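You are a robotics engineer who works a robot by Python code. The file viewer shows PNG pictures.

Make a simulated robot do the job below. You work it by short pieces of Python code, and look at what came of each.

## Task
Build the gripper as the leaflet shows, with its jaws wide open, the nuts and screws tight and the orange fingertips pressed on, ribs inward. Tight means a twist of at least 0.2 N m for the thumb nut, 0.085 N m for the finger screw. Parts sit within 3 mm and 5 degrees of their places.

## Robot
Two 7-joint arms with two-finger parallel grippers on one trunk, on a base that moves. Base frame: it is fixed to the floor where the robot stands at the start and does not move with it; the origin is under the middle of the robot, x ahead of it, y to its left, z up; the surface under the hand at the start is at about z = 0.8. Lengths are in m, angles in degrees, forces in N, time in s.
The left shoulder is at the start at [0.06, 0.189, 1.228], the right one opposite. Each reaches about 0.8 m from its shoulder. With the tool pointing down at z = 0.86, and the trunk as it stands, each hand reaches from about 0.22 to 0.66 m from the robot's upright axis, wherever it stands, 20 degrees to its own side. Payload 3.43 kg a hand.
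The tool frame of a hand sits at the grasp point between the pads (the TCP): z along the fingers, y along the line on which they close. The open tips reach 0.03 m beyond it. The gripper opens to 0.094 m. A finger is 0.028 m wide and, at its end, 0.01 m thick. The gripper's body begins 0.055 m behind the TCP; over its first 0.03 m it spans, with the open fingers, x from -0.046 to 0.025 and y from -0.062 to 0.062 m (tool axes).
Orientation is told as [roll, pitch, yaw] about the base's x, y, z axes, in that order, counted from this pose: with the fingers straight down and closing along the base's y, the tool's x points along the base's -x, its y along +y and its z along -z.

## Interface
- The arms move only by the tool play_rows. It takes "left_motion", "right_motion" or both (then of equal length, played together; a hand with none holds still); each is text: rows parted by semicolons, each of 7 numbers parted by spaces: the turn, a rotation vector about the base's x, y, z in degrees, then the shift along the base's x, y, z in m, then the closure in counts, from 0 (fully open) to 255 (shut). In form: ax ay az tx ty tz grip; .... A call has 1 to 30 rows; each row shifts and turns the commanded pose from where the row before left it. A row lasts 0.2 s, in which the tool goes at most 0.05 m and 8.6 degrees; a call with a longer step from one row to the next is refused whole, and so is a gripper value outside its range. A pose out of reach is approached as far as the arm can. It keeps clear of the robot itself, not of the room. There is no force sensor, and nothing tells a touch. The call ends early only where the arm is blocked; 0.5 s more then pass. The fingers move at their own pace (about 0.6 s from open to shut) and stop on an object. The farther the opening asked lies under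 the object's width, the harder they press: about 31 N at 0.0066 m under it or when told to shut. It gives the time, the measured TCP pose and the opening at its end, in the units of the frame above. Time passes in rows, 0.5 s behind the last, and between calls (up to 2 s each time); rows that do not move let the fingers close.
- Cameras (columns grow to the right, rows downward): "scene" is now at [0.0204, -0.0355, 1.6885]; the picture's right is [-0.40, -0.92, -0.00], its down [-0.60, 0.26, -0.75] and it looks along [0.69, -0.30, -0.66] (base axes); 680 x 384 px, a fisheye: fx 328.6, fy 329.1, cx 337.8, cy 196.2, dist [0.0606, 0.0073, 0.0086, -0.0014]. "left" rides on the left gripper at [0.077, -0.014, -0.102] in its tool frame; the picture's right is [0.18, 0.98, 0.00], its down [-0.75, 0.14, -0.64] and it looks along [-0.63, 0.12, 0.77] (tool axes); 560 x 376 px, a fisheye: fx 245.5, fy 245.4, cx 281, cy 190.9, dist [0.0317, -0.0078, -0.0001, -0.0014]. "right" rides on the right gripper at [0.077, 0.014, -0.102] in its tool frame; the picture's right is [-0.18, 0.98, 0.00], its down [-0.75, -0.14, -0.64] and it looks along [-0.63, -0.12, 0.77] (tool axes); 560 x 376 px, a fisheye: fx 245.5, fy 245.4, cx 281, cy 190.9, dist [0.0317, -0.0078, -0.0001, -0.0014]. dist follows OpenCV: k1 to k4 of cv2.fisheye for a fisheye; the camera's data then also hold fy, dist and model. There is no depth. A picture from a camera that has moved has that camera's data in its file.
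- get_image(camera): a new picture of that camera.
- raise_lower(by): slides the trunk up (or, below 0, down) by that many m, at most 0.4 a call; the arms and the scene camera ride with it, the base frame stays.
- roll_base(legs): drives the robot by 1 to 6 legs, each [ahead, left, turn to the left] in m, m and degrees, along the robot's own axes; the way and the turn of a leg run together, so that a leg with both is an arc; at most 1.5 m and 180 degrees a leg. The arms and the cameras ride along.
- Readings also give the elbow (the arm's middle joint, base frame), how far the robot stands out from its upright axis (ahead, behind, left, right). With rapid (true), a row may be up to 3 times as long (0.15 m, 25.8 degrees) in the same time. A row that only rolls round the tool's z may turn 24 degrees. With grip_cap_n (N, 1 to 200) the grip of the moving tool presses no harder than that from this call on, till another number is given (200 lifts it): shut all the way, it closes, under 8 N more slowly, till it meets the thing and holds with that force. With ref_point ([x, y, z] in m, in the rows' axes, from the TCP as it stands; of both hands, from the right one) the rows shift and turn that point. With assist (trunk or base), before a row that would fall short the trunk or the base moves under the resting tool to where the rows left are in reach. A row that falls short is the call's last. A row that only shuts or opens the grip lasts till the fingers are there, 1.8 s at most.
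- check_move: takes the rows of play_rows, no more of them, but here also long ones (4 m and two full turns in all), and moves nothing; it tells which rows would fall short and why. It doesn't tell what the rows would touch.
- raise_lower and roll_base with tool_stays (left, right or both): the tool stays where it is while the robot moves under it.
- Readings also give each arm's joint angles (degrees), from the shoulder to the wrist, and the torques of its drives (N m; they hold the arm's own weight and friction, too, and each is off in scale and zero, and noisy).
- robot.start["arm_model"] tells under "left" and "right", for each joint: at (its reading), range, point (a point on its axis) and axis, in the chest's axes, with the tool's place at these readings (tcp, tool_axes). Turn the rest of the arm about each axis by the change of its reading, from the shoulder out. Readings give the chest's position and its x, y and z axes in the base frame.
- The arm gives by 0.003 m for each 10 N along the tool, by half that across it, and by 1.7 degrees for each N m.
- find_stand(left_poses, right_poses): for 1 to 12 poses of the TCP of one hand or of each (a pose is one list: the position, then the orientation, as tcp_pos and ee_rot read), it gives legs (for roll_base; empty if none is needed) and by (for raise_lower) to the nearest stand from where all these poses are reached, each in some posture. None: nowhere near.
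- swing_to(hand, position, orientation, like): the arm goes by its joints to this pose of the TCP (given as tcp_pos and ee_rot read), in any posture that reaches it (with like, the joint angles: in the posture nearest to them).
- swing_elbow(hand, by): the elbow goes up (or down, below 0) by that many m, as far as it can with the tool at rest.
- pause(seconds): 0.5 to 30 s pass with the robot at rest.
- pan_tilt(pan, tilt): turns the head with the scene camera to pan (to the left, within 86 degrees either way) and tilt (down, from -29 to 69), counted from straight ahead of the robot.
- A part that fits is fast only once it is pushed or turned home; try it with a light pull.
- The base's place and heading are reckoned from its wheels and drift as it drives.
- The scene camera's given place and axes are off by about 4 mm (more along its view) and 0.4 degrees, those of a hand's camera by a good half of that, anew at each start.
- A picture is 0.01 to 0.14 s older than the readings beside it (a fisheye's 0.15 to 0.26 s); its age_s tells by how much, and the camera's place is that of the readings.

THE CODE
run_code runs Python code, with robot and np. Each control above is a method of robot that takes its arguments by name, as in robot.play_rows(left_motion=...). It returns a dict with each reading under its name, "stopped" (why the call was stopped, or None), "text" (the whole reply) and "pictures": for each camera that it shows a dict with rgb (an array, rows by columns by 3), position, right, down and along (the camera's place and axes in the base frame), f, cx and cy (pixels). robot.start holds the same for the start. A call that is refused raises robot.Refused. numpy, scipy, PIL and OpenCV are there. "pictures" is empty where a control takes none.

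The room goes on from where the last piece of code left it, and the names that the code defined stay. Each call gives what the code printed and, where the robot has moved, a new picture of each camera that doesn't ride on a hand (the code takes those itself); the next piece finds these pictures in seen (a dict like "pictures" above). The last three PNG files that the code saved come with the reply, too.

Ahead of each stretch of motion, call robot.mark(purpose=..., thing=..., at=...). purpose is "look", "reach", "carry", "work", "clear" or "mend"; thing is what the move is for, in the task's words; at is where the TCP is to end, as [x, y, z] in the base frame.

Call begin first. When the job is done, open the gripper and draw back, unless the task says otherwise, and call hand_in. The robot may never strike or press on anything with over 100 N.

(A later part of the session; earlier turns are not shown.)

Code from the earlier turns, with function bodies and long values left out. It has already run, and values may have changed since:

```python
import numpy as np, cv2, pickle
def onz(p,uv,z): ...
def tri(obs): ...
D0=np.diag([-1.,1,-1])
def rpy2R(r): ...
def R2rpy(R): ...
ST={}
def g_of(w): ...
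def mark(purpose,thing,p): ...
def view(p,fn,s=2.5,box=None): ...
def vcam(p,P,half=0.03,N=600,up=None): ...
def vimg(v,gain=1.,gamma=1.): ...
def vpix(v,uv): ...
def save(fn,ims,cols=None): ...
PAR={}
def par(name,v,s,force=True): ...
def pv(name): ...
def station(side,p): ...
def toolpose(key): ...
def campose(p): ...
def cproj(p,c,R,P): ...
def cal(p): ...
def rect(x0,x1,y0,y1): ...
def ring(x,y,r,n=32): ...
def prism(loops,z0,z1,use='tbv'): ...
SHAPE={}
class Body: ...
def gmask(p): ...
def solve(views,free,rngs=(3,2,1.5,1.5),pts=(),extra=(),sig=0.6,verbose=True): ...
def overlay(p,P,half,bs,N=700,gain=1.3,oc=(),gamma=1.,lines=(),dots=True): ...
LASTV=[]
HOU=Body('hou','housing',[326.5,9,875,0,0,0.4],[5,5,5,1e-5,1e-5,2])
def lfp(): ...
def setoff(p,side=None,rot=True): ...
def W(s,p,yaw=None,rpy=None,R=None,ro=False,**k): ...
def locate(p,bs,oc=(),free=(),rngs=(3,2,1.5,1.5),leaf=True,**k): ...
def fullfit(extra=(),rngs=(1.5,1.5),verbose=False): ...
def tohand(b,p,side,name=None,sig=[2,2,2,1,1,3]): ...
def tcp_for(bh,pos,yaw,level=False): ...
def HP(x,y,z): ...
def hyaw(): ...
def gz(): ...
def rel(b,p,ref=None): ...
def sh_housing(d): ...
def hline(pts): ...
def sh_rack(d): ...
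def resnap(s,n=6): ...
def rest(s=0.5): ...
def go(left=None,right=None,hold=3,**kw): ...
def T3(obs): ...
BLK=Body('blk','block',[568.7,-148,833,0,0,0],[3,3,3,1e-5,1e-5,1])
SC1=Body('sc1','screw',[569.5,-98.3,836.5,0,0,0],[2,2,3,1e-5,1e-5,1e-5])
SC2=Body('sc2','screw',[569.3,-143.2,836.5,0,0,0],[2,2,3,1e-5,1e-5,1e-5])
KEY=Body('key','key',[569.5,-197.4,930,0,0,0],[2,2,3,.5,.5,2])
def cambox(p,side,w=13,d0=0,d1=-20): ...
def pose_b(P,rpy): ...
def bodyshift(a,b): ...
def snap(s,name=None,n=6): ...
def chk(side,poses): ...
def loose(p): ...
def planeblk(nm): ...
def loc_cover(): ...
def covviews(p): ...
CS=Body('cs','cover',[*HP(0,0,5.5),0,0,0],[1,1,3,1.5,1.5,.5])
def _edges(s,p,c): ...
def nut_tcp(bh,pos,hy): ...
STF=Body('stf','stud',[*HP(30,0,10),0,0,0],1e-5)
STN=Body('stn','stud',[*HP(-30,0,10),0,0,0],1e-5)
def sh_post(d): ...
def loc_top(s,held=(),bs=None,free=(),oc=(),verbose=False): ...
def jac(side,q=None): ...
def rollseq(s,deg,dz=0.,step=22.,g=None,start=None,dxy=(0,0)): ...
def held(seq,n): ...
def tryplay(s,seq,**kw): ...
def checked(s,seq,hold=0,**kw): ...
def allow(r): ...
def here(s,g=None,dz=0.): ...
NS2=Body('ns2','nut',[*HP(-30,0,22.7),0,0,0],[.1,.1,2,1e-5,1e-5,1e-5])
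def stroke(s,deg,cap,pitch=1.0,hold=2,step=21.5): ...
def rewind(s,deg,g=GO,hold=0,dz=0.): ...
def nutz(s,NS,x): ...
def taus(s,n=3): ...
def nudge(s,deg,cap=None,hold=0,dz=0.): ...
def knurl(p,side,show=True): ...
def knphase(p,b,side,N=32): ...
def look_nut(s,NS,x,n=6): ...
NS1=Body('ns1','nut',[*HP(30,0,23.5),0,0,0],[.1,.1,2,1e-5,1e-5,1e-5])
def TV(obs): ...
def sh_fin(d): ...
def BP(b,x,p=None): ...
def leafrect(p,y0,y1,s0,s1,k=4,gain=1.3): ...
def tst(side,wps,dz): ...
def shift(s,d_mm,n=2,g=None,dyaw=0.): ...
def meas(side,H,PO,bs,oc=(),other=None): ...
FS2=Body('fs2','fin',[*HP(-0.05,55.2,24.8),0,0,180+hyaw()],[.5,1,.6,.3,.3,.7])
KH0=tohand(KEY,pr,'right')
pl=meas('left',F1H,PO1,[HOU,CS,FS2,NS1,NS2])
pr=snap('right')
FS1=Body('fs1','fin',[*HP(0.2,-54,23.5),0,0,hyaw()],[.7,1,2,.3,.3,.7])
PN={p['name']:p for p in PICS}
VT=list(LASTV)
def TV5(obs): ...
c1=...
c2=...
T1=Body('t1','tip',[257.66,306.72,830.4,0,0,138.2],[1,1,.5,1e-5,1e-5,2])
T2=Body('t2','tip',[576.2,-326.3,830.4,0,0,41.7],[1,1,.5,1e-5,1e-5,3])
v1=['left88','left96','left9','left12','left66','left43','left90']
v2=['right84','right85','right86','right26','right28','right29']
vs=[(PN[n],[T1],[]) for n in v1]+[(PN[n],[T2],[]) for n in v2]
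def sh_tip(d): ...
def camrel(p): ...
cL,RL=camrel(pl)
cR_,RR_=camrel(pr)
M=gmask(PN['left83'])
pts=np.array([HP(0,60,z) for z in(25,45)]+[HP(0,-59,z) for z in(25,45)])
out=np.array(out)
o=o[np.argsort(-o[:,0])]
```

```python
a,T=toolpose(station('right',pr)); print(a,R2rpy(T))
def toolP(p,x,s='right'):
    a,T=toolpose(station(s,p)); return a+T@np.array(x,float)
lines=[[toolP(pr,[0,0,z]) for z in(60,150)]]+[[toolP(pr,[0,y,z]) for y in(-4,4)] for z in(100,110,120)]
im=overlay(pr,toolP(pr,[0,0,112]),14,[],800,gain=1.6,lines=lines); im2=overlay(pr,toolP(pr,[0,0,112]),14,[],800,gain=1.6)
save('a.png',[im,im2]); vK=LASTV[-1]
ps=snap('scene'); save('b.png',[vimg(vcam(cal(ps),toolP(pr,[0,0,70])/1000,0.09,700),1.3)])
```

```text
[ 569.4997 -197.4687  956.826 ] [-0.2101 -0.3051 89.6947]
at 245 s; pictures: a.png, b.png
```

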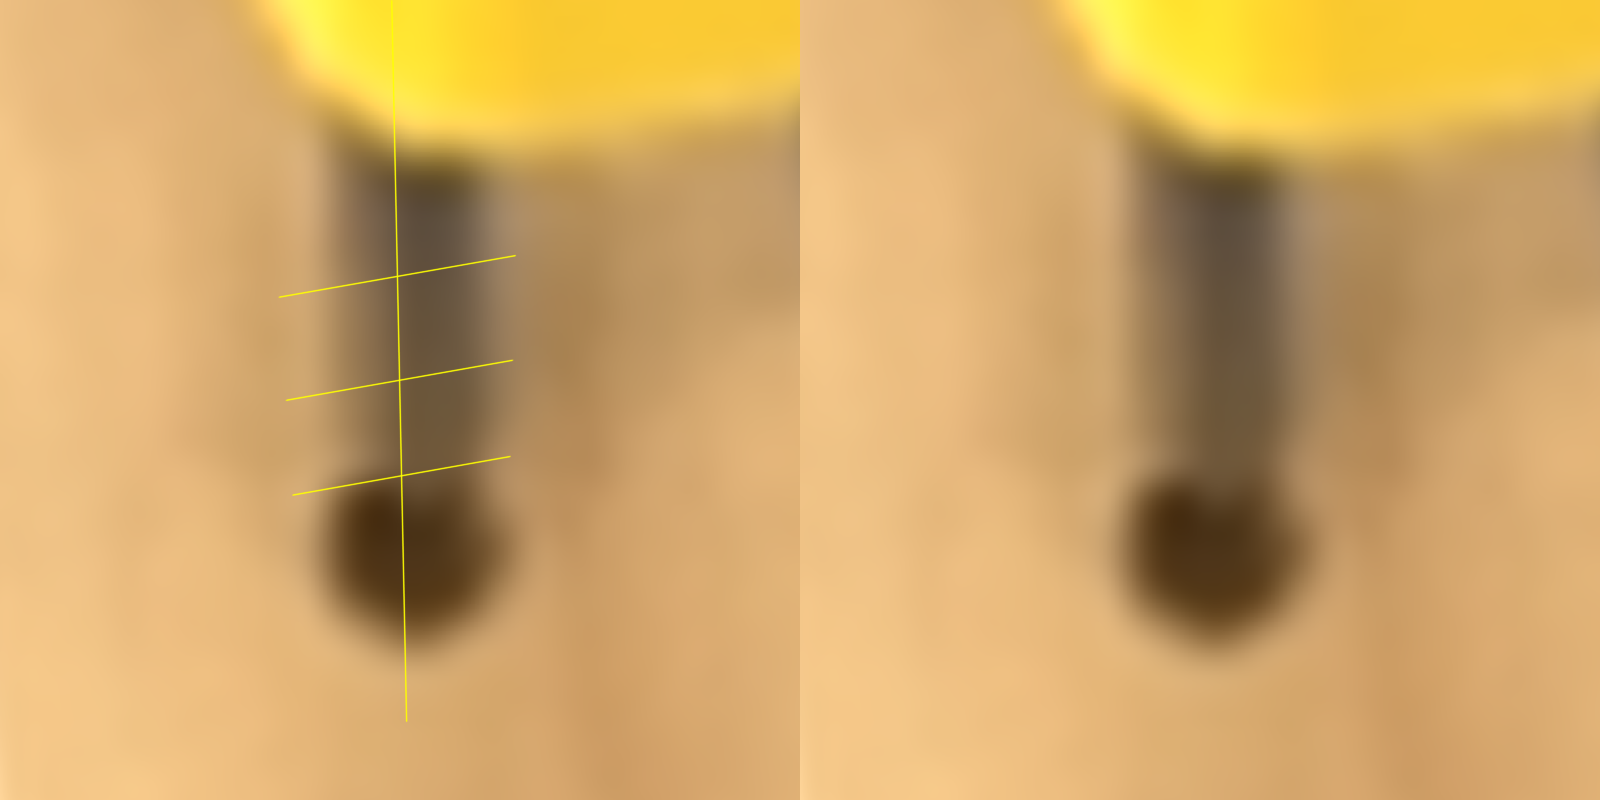

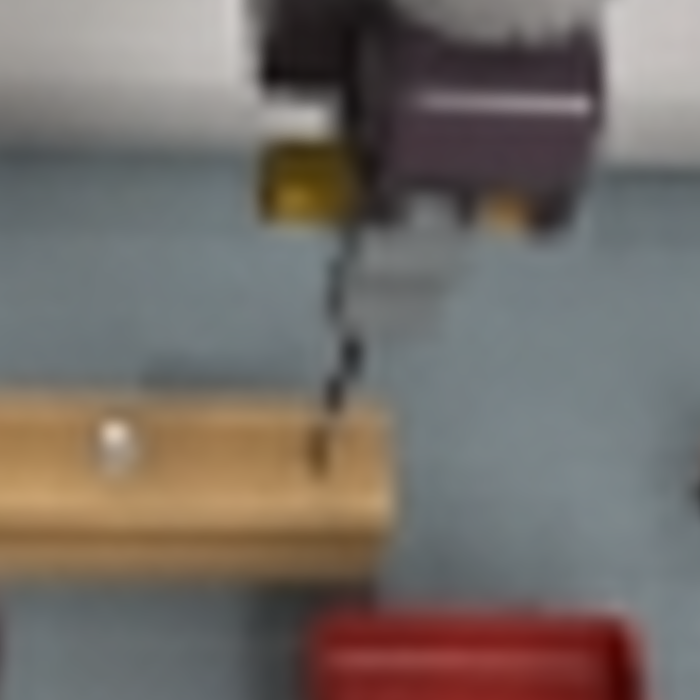

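```python
t,R=KH0.pose(pr); tipw=t+R@np.array([0,0,-129.5]); print('tip in tool by model',T.T@(tipw-a))
KT=np.array([0.0,-0.45,116.0])   # key tip in tool axes
def tipW(p): return toolP(p,KT)
def hole_c(p,uv0,z): return onz(cal(p),uv0,z/1000)*1000
HK=onz(cal(pr),vpix(vK,np.array([416,552])),0.8314)*1000; print('key hole',HK,'tip now',tipW(pr))
S2=BP(SC2,[0,0,0]); S1=BP(SC1,[0,0,0])
d=S2+[0,0,7]-tipW(pr); print(d)
wr=[shift('right',[0,6,5],n=1),shift('right',d-[0,6,5],n=3)]
wl=[dict(d=[0,0,0.001],n=1),dict(g=g_of(0.026),n=1),dict(d=[0,0,0.049],n=2),W('left',(322,95,1010),-8,n=4,g=g_of(0.034)),W('left',(280,185,965),-12,n=3),W('left',(250,230,900),-10,n=3)]
wr=[dict(n=2)]+wr
c=go(left=wl,right=wr,check=True)
if 'every row' in c['text']:
    mark('reach','finger screw',(a+d)/1000)
    r=go(left=wl,right=wr,hold=2)
    pr=snap('right'); pl=snap('left'); loose(pr); loose(pl)
    locate(pr,[BLK,HOU,CS],[STF,STN,KH0,FS1,FS2,NS1,NS2],rngs=(3,2,1.5,1.2)); setoff(pr)
    locate(pl,[HOU,CS,T1,FS2,STF],[STN,FS1,NS1,NS2],rngs=(3,2,1.5,1.2)); setoff(pl)
    print('tip-screw',tipW(pr)-S2)
    circ=lambda C,r:[C+[r*np.cos(t),r*np.sin(t),0] for t in np.linspace(0,2*np.pi,25)]
    save('a.png',[overlay(pr,toolP(pr,[0,0,116]),14,[],800,gain=1.3,lines=[circ(S2,4.25),circ(S2,2.2),circ(tipW(pr),2.3)]),overlay(pr,toolP(pr,[0,0,116]),14,[],800,gain=1.3)])
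    view(pr,'b.png'); view(pl,'c.png')
```

```text
tip in tool by model [  0.8307  -0.2897 116.1297]
key hole [ 570.2625 -197.9728  831.4   ] tip now [ 570.3785 -196.8557  840.8301]
[-1.1245 53.5622  2.6903]
left hand would fall short: row 11 (row 11: the arm would meet the robot's body; short by 0.035 m and 1.0 degrees; another posture of the arm reaches the last pose; with assist the robot looks for a place from which the rows are in reach)
at 245 s; pictures: scene
```

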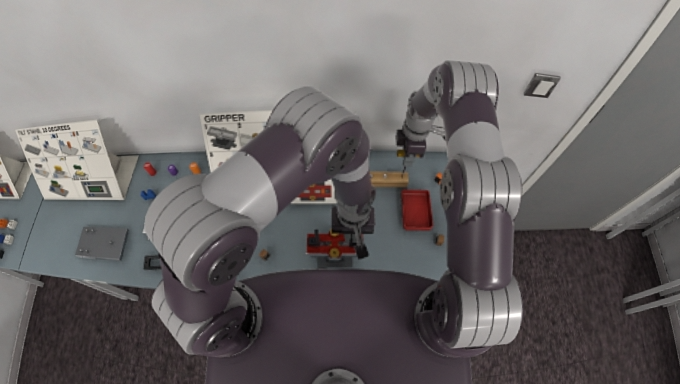

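```python
KT=np.array([0.5,-0.45,116.0])
d=S2+[0,0,8]-tipW(pr); print(d)
wr=[dict(n=2),shift('right',[0,6,5],n=1),shift('right',d-[0,6,5],n=3)]
wl=[dict(d=[0,0,0.001],n=1),dict(g=g_of(0.026),n=1),dict(d=[0,0,0.049],n=2),W('left',(335,95,1010),-8,n=4,g=g_of(0.034)),W('left',(305,190,945),-12,n=3),W('left',(250,230,900),-10,n=3)]
c=go(left=wl,right=wr,check=True)
circ=lambda C,r:[C+[r*np.cos(t),r*np.sin(t),0] for t in np.linspace(0,2*np.pi,25)]
if 'every row' in c['text']:
    mark('reach','finger screw',(a+d)/1000)
    r=go(left=wl,right=wr,hold=2)
    pr=snap('right'); pl=snap('left'); loose(pr); loose(pl)
    locate(pr,[BLK,HOU,CS],[STF,STN,KH0,FS1,FS2,NS1,NS2],rngs=(3,2,1.5,1.2)); setoff(pr)
    locate(pl,[HOU,CS,T1,FS2,STF],[STN,FS1,NS1,NS2],rngs=(3,2,1.5,1.2)); setoff(pl)
    print('tip-screw',tipW(pr)-S2)
    save('a.png',[overlay(pr,toolP(pr,[0,0,116]),14,[],800,gain=1.3,lines=[circ(S2,4.25),circ(S2,2.2),circ(tipW(pr),2.3)]),overlay(pr,toolP(pr,[0,0,116]),14,[],800,gain=1.3)])
    view(pr,'b.png'); view(pl,'c.png')
```

```text
[-1.1218 54.0621  3.6929]
every row is in reach
left: p=[0.2496 0.2308 0.8989] rpy=[-0.2  0.3 -9.6] open=0.0344 | meas-cmd mm=[-1.14  2.95 -0.85] deg=[-0.15  0.33  0.4 ]
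   q=[ 14.2  24.8  72.7 101.5  -0.2 -18.8 -23.9] tau=[-0.15 -7.55 -5.09  0.94 -0.03  0.12 -0.03] chest=[0.0328 0.0016 1.2831] t=249.3
right: p=[ 0.5689 -0.1427  0.9591] rpy=[-0.2 -0.3 89.6] open=0.0198 | meas-cmd mm=[-0.58  2.02 -2.17] deg=[ 0.41 -0.26 -0.19]
   q=[ -5.   66.2   0.3  82.    0.5  31.1 -84.7] tau=[  0.12 -15.43  -8.45  -3.71   0.05   0.06   0.08] chest=[0.0328 0.0016 1.2831] t=249.3
right104/blk n=159 med=0.10 | right104/hou n=185 med=0.20 | right104/cs n=284 med=0.23
right true [ 568.24 -142.78  959.84] [-0.23 -0.3  89.7 ] true-cmd [-1.21  1.95 -1.43] [ 0.41 -0.29 -0.09]
left105/hou n=207 med=0.29 | left105/cs n=289 med=0.44 | left105/t1 n=107 med=0.50 | left105/fs2 n=245 med=0.20
left true [248.7  230.96 899.  ] [-0.2   0.22 -9.68] true-cmd [-1.99  3.13 -0.75] [-0.16  0.25  0.32]
tip-screw [-0.0936  0.6225  7.3183]
at 249 s; pictures: scene, a.png, b.png, c.png
```

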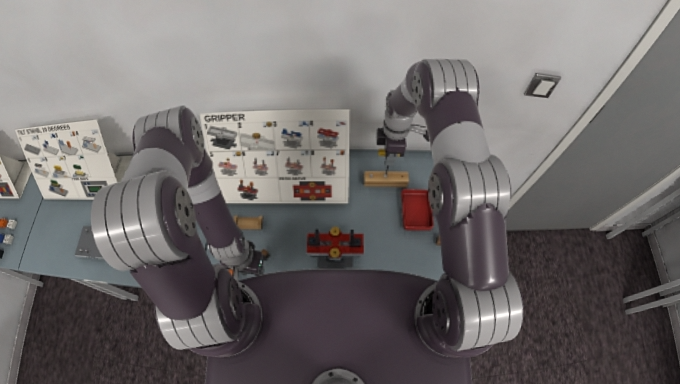

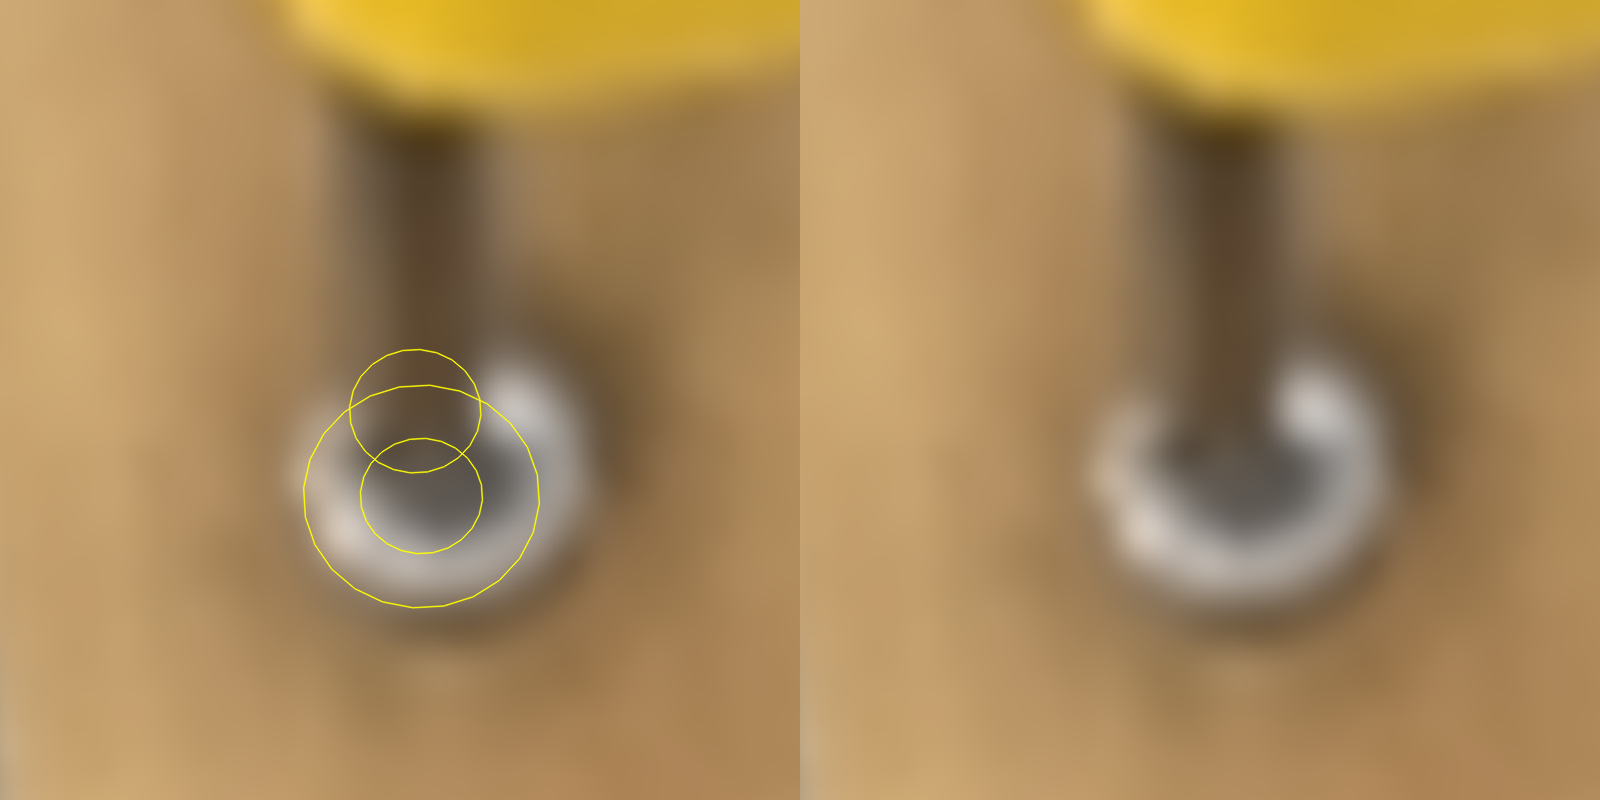

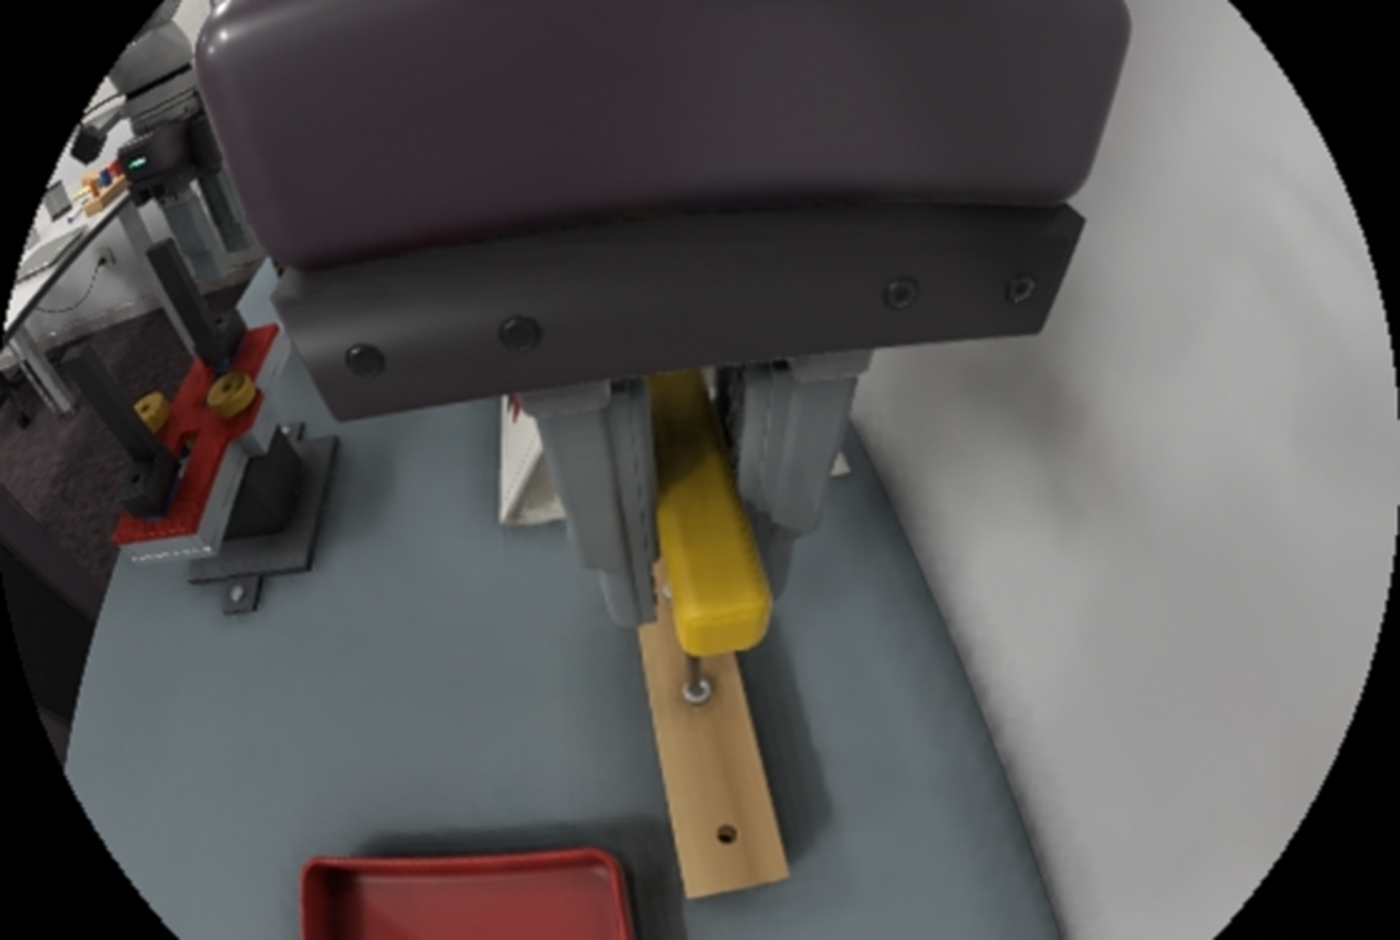

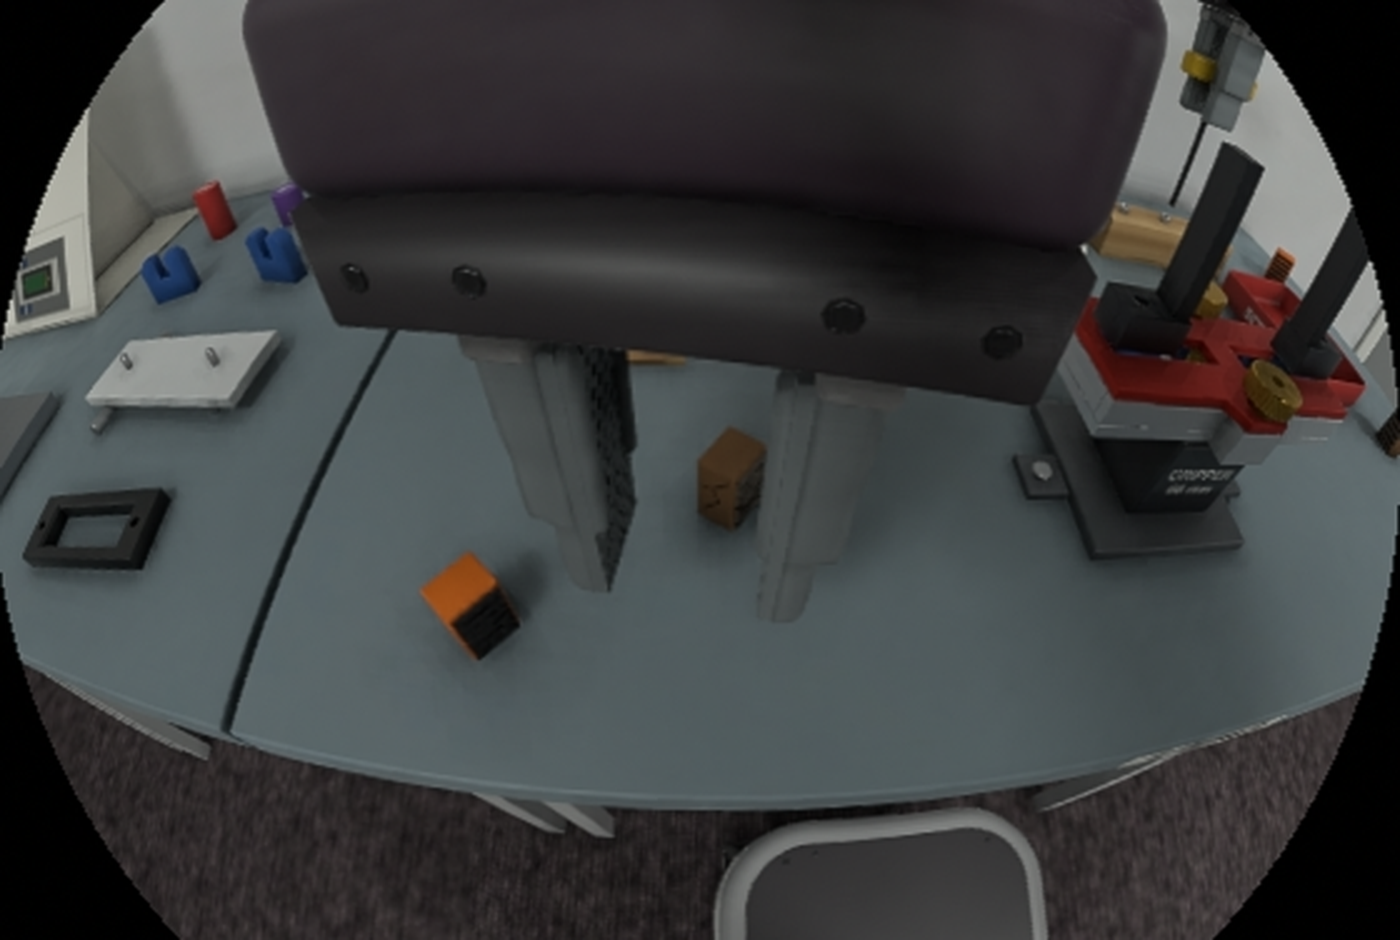

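```python
pv('Dscrew')[:]=[4.9,2.9,6.]; PAR['Dscrew']['m'][:]=[4.9,2.9,6.]; PAR['Dscrew']['s'][:]=[.3,.3,1e-5]
for b,y in((SC1,-98.0),(SC2,-143.0)):
    n='B'+b.name; pv(n)[:]=[570.1,y,837.4,0,0,0]; PAR[n]['m'][:]=pv(n); PAR[n]['s'][:]=[.6,.6,.3,1e-5,1e-5,1e-5]
SHAPE['shaft']=lambda d:[prism(ring(0,0,d[0],24),0,d[1],'bv')]; par('Dshaft',[2.7,75.],[.2,1e-5],True)
SH=Body('sh','shaft',[-0.5,-0.45,-116,0,0,0],[.7,.5,1.5,.2,.2,1e-5],hand='right')
SHAPE['handle']=lambda d:[prism(rect(-36,36,-10,10),-3,14,'')]; par('Dhandle',[0.],[1e-5],True); HD=Body('hd','handle',[0,0,0,0,0,0],[1e-5]*6,hand='right')
print(D0)
locate(pl,[HOU,CS,T1,FS2,STF,BLK],[STN,FS1,NS1,NS2],rngs=(3,2,1.5,1.2))
pr26=PN['right26']
res=solve([(pr,[SC2],[SH,HD]),(pr26,[SC1,SC2],[KEY])],['B'+SC1.name,'B'+SC2.name,'Dscrew'],rngs=(1.5,1.2,1))
print(pv('B'+SC1.name),pv('B'+SC2.name),pv('Dscrew'))
S2=BP(SC2,[0,0,0]); S1=BP(SC1,[0,0,0])
save('a.png',[overlay(pr,toolP(pr,[0,0,116]),14,[SC2,SH],700,gain=1.3),overlay(pl,S2+[0,10,10],45,[SC1,SC2,SH,BLK],700,gain=1.5),overlay(pr26,(570,-120,835),35,[SC1,SC2],700,gain=1.2),overlay(pl,S2+[0,10,10],45,[],700,gain=1.5)],2)
```

```text
[[-1.  0.  0.]
 [ 0.  1.  0.]
 [ 0.  0. -1.]]
left105/hou n=207 med=0.30 | left105/cs n=290 med=0.44 | left105/t1 n=107 med=0.52 | left105/fs2 n=246 med=0.20 | left105/blk n=34 med=0.29
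right104/sc2 n=20 med=0.15 | right26/sc1 n=28 med=0.08 | right26/sc2 n=28 med=0.16
[570.0221 -97.9423 837.399    0.       0.       0.    ] [ 570.0032 -142.7683  837.426     0.        0.        0.    ] [4.8899 2.7993 6.    ]
at 249 s; pictures: a.png
```

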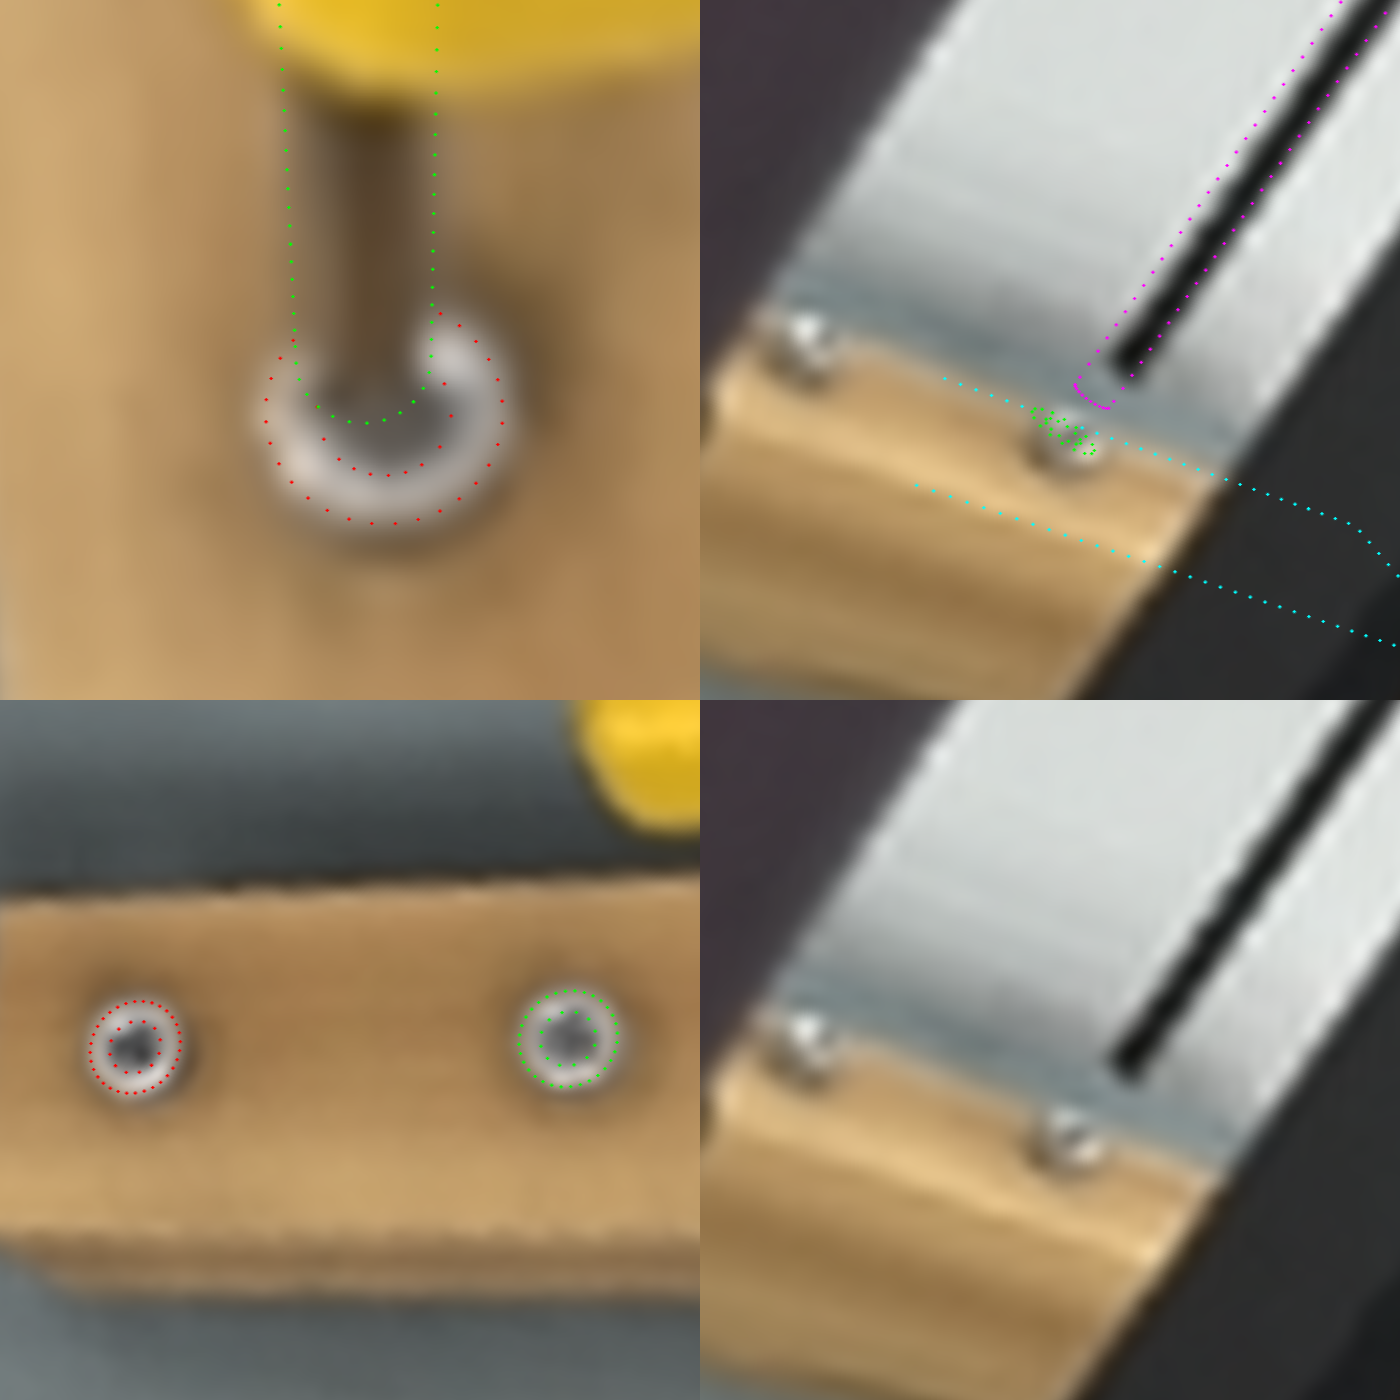

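```python
SH=Body('sh','shaft',[-0.65,-0.45,-112,0,0,0],[.4,.4,1.5,.2,.2,1e-5],hand='right')
res=solve([(pr,[SH],[HD]),(pl,[SH],[FS2])],['Bsh','Dshaft'],rngs=(1.5,1.2,1))
print(pv('Bsh'),PAR['Bsh']['sd'],pv('Dshaft'))
im=[overlay(pr,toolP(pr,[0,0,116]),14,[SC2,SH],700,gain=1.3,oc=[HD]),overlay(pl,S2+[0,0,12],25,[SC2,SH,BLK],700,gain=1.5)]
def tipW(p): return SH.pose(p)[0]
print('tip-screw',tipW(pr)-S2)
save('a.png',im)
```

```text
right104/sh n=25 med=0.20 | left105/sh n=57 med=0.15
[  -1.3338    0.0108 -111.5207   -0.0678   -0.0884    0.    ] [0.2287 0.1382 1.044  0.1892 0.1872 0.    ] [ 2.576 75.   ]
tip-screw [-1.3261 -0.7576 10.8856]
at 249 s; pictures: a.png
```

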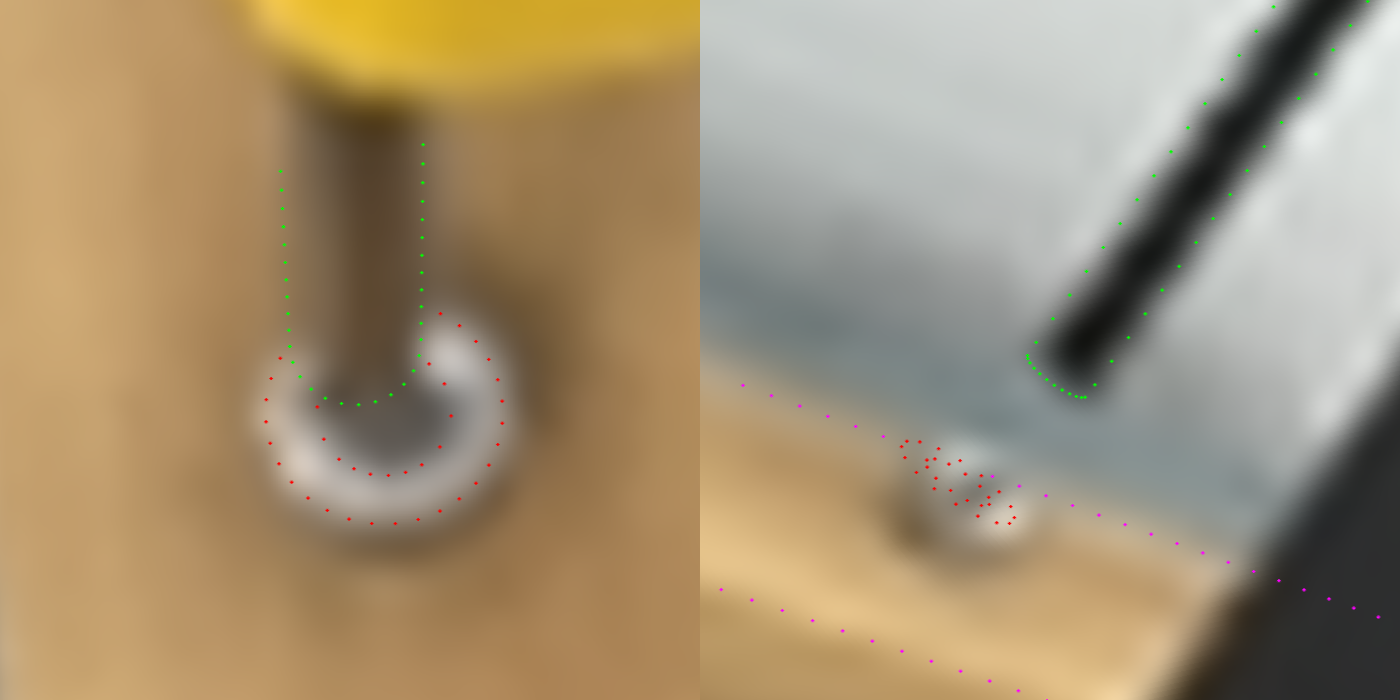

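```python
SH=Body('sh','shaft',[-0.8,-0.2,-111.7,0,0,0],[.4,.3,1.,.1,.1,1e-5],hand='right')
e=S2-tipW(pr); print(e); prA,plA=pr,pl
r=go(right=[shift('right',e+[0,0,2.0],n=2)],hold=3)
def look_blk(S,SCb):
    global pr,pl
    pr=snap('right'); pl=snap('left'); loose(pr); loose(pl)
    locate(pr,[BLK,HOU,CS],[STF,STN,HD,SH,FS1,FS2,NS1,NS2],rngs=(3,2,1.5,1.2),verbose=False); setoff(pr)
    locate(pl,[HOU,CS,T1,FS2,STF,BLK],[STN,FS1,NS1,NS2],rngs=(3,2,1.5,1.2),verbose=False)
    print('tip-screw',np.round(tipW(pr)-S,2),'tau',ST['right']['tau'])
    save('a.png',[overlay(pr,S,12,[SCb,SH],600,gain=1.3,oc=[HD]),overlay(pl,S+[0,0,6],22,[SCb,SH],600,gain=1.5),overlay(pr,S,12,[],600,gain=1.3),overlay(pl,S+[0,0,6],22,[],600,gain=1.5)],2)
look_blk(S2,SC2)
```

```text
[  1.1118   0.224  -10.7099]
right: p=[ 0.5703 -0.1427  0.9499] rpy=[-0.3 -0.3 89.6] open=0.0198 | meas-cmd mm=[-0.27  1.81 -2.66] deg=[ 0.41 -0.36 -0.19]
   q=[ -5.1  67.6   0.4  80.8   0.5  30.8 -84.7] tau=[ -0.09 -15.01  -8.7   -4.01   0.     0.17   0.1 ] chest=[0.0327 0.0017 1.2831] t=250.3
right true [ 569.38 -142.6   951.28] [-0.26 -0.27 89.72] true-cmd [-1.18  1.9  -1.28] [ 0.38 -0.32 -0.07]
tip-screw [ 0.09 -0.11  2.15] tau [ -0.09 -15.01  -8.7   -4.01   0.     0.17   0.1 ]
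at 250 s; pictures: scene, a.png
```

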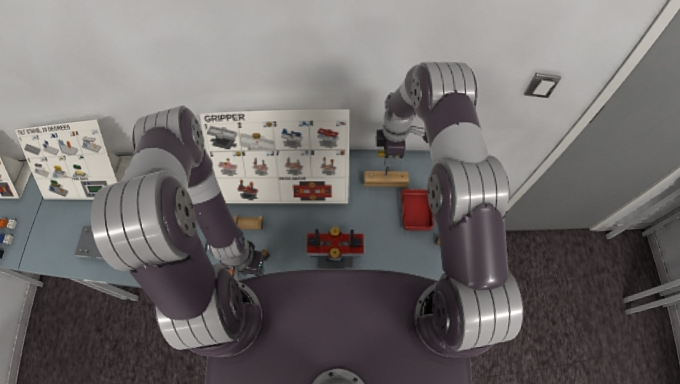

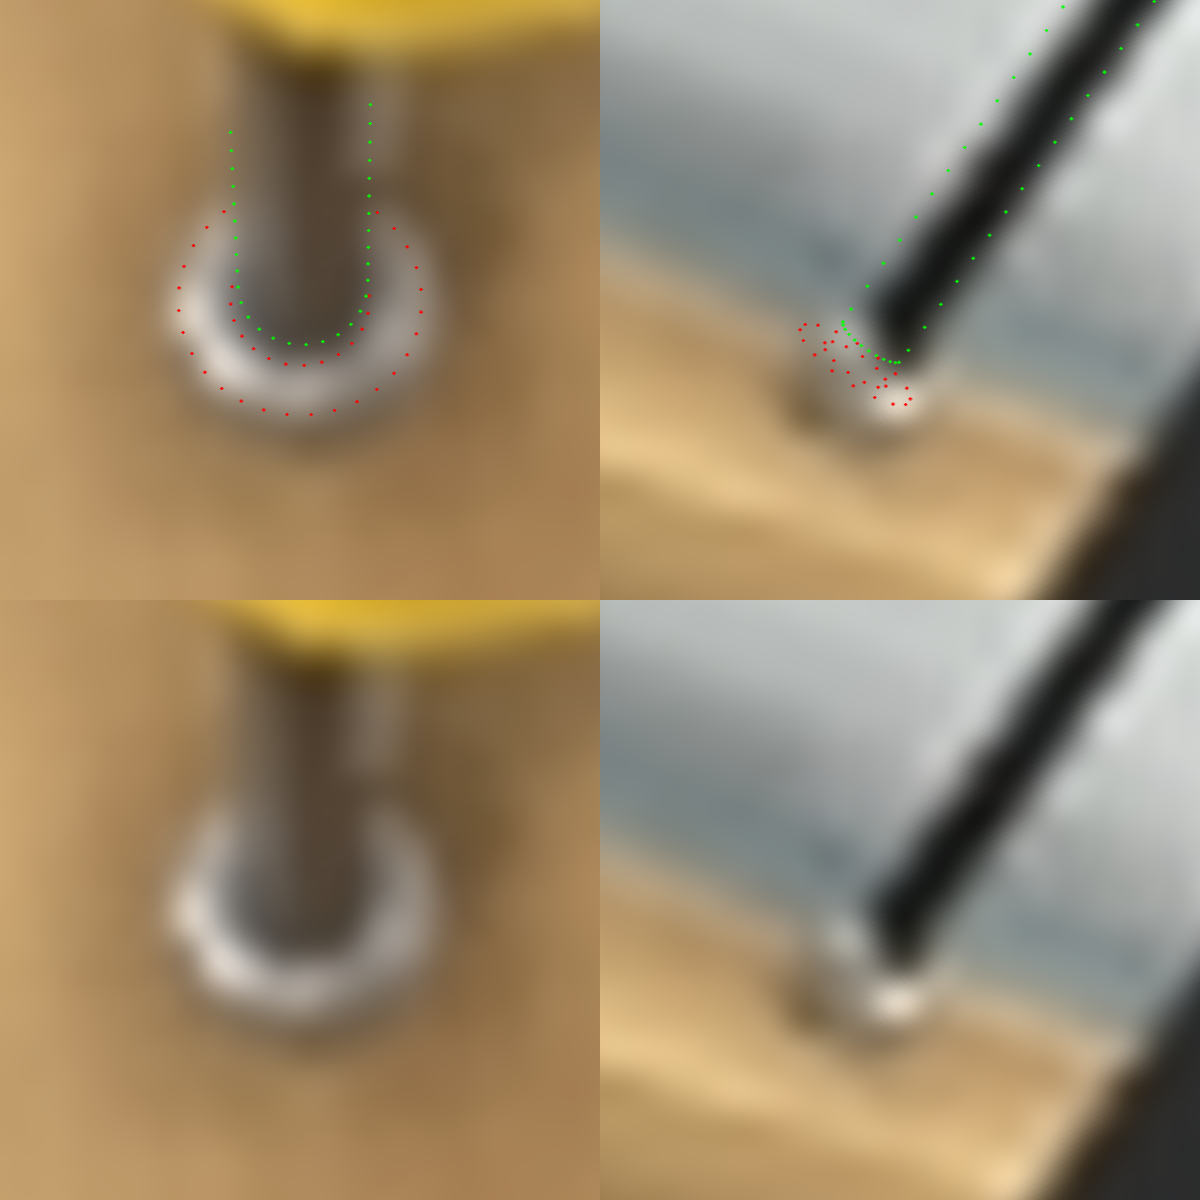

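```python
mark('work','finger screw',(S2+[0,0,109])/1000)
r=go(right=[shift('right',[0,0,-4.2],n=2)],hold=3)
look_blk(S2,SC2)
```

```text
right: p=[ 0.5693 -0.143   0.9462] rpy=[-0.2 -0.3 89.6] open=0.0198 | meas-cmd mm=[-1.3   1.49 -2.16] deg=[ 0.41 -0.26 -0.19]
   q=[ -5.   68.2   0.5  80.4   0.5  30.5 -84.7] tau=[ -0.14 -15.39  -8.62  -3.88   0.02   0.11   0.12] chest=[0.0328 0.0016 1.2831] t=251.4
right true [ 569.27 -143.27  946.58] [-0.23 -0.29 89.71] true-cmd [-1.29  1.24 -1.78] [ 0.4  -0.29 -0.08]
tip-screw [-0.09 -0.74 -2.55] tau [ -0.14 -15.39  -8.62  -3.88   0.02   0.11   0.12]
at 251 s; pictures: scene, a.png
```

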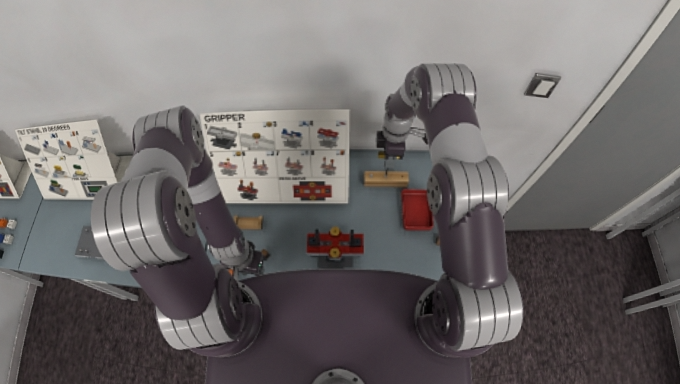

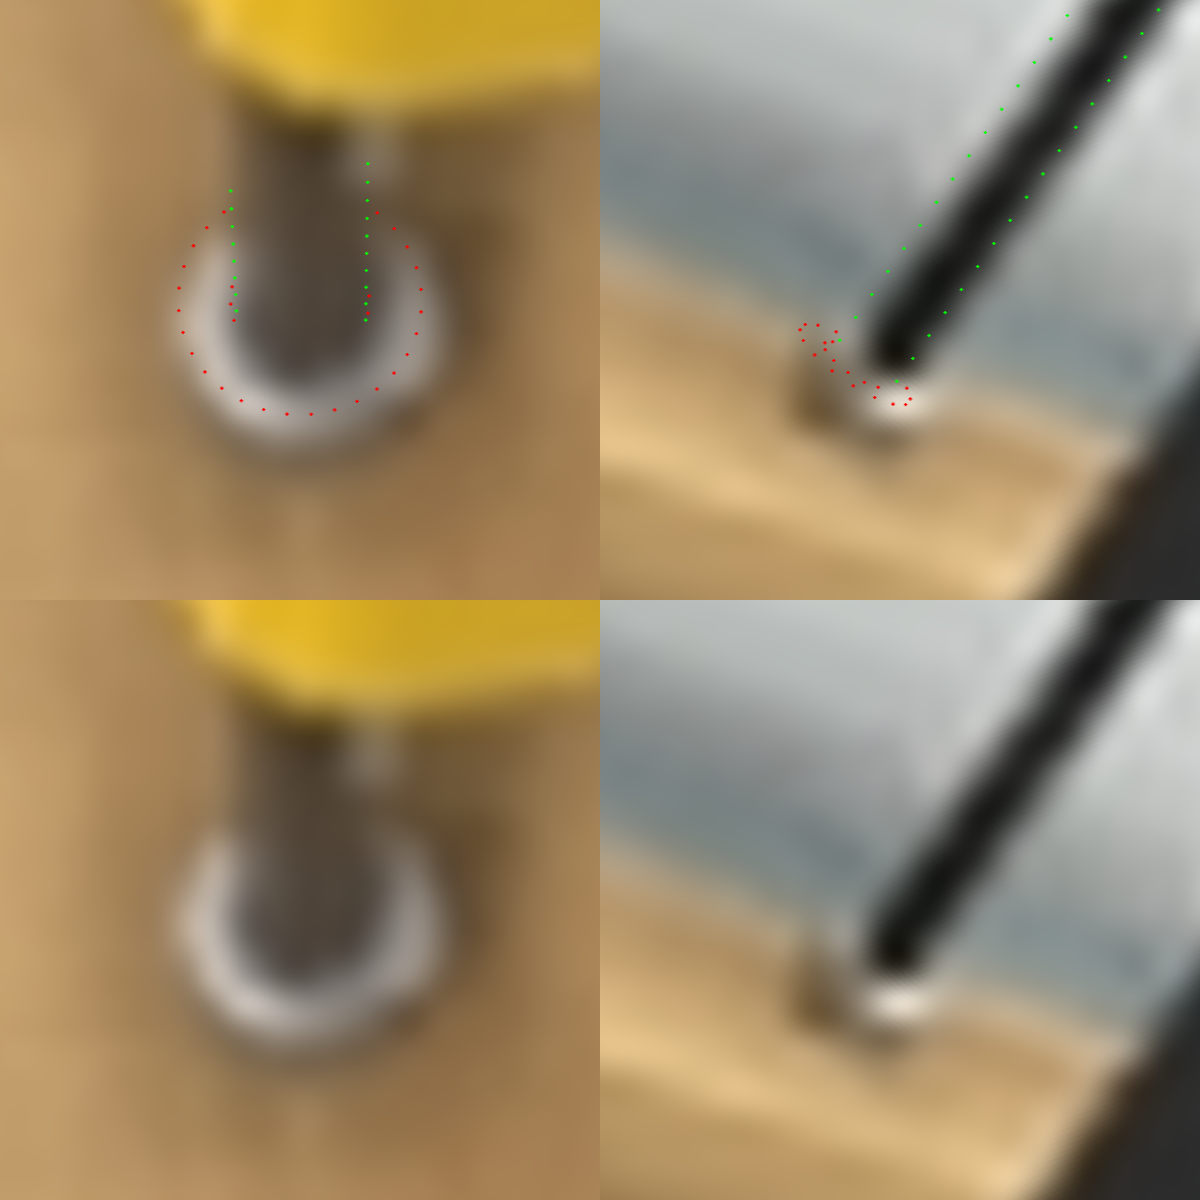

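```python
r=go(right=[shift('right',[0,0.5,-2.6],n=2)],hold=2)
look_blk(S2,SC2)
```

```text
right: p=[ 0.5694 -0.1428  0.9459] rpy=[-0.2 -0.2 89.6] open=0.0198 | meas-cmd mm=[-1.11  1.22  0.14] deg=[ 0.31 -0.26 -0.19]
   q=[ -5.1  68.4   0.4  80.1   0.4  30.8 -84.6] tau=[ -0.34 -13.51  -7.64  -3.49   0.04  -0.02   0.12] chest=[0.0323 0.0016 1.2832] t=252.3
right true [ 569.44 -143.14  946.13] [-0.21 -0.21 89.71] true-cmd [-1.12  0.87  0.37] [ 0.33 -0.27 -0.08]
tip-screw [ 0.05 -0.76 -2.99] tau [ -0.34 -13.51  -7.64  -3.49   0.04  -0.02   0.12]
at 252 s; pictures: scene, a.png
```

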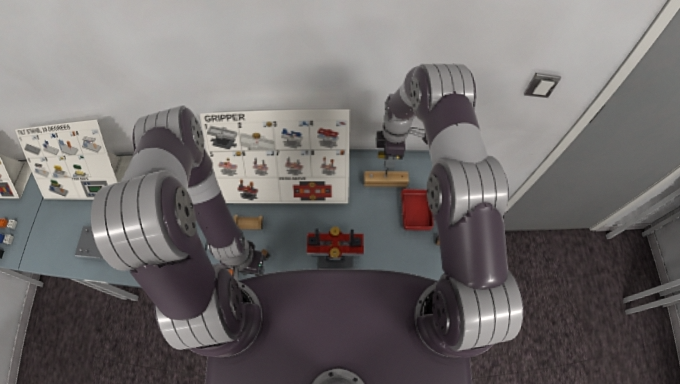

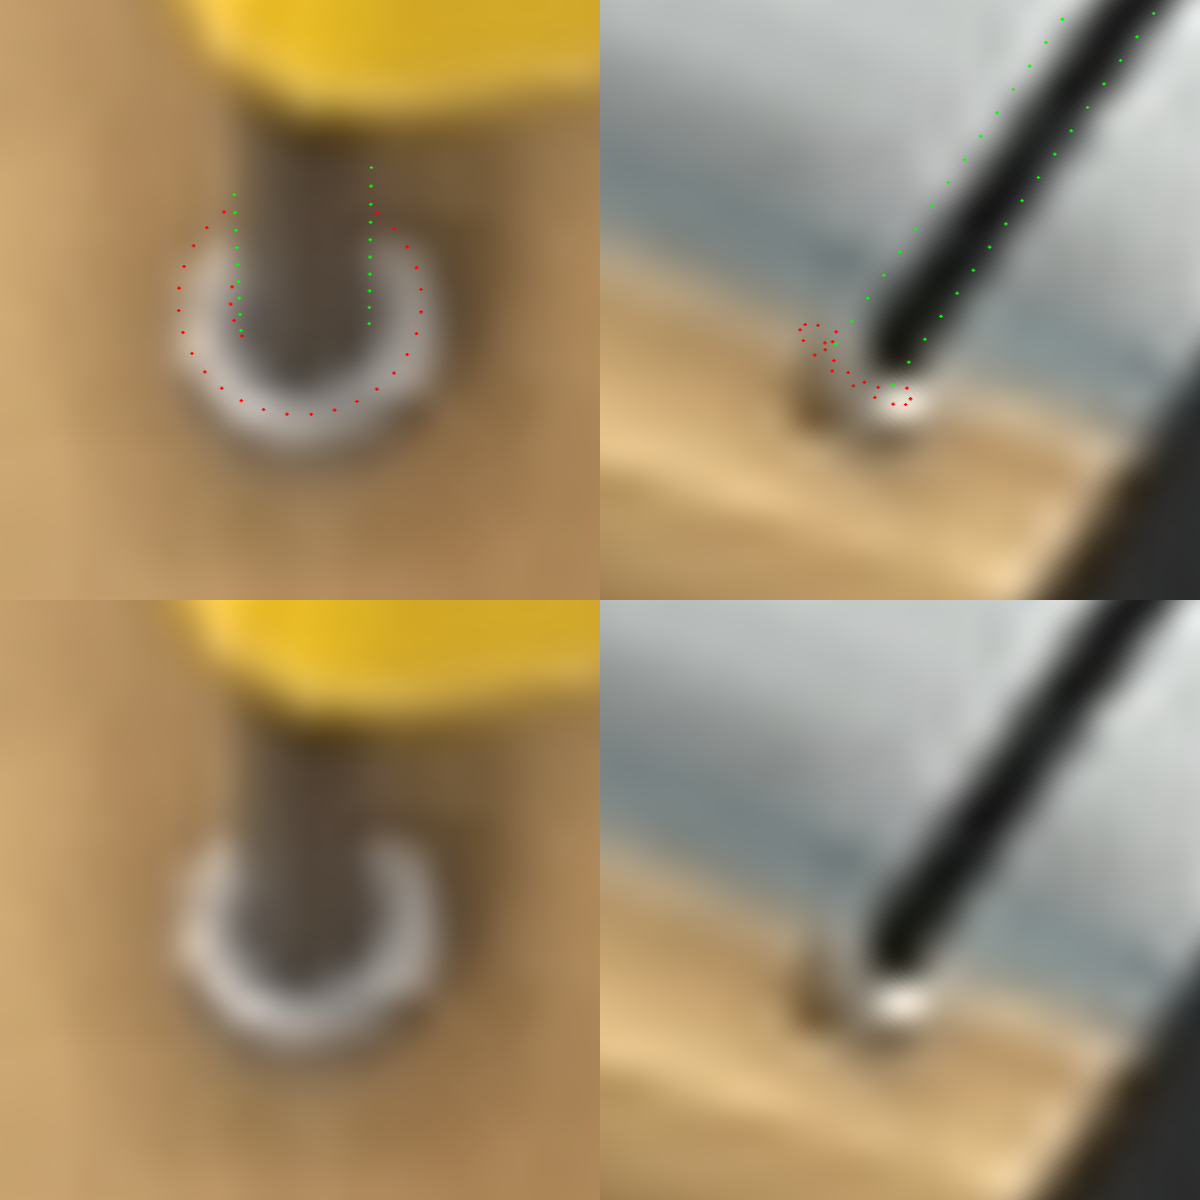

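```python
pSeat=pr
mark('carry','finger screw',(S2+[0,0,131])/1000)
r=go(right=[shift('right',[0,0,6],n=2),shift('right',[0,0,19],n=2)],hold=3)
look_blk(S2+[0,0,14],SC2)
```

```text
right: p=[ 0.57   -0.1427  0.9685] rpy=[-0.2 -0.3 89.6] open=0.0198 | meas-cmd mm=[-0.55  1.28 -2.26] deg=[ 0.41 -0.26 -0.19]
   q=[ -5.1  64.8   0.4  82.5   0.5  32.  -84.7] tau=[ -0.11 -15.28  -8.51  -3.91   0.     0.04   0.12] chest=[0.0328 0.0016 1.2831] t=253.8
right true [ 569.02 -142.78  969.53] [-0.2  -0.29 89.7 ] true-cmd [-1.54  1.22 -1.23] [ 0.4  -0.26 -0.09]
tip-screw [-0.39 -0.26  6.4 ] tau [ -0.11 -15.28  -8.51  -3.91   0.     0.04   0.12]
at 254 s; pictures: scene, a.png
```

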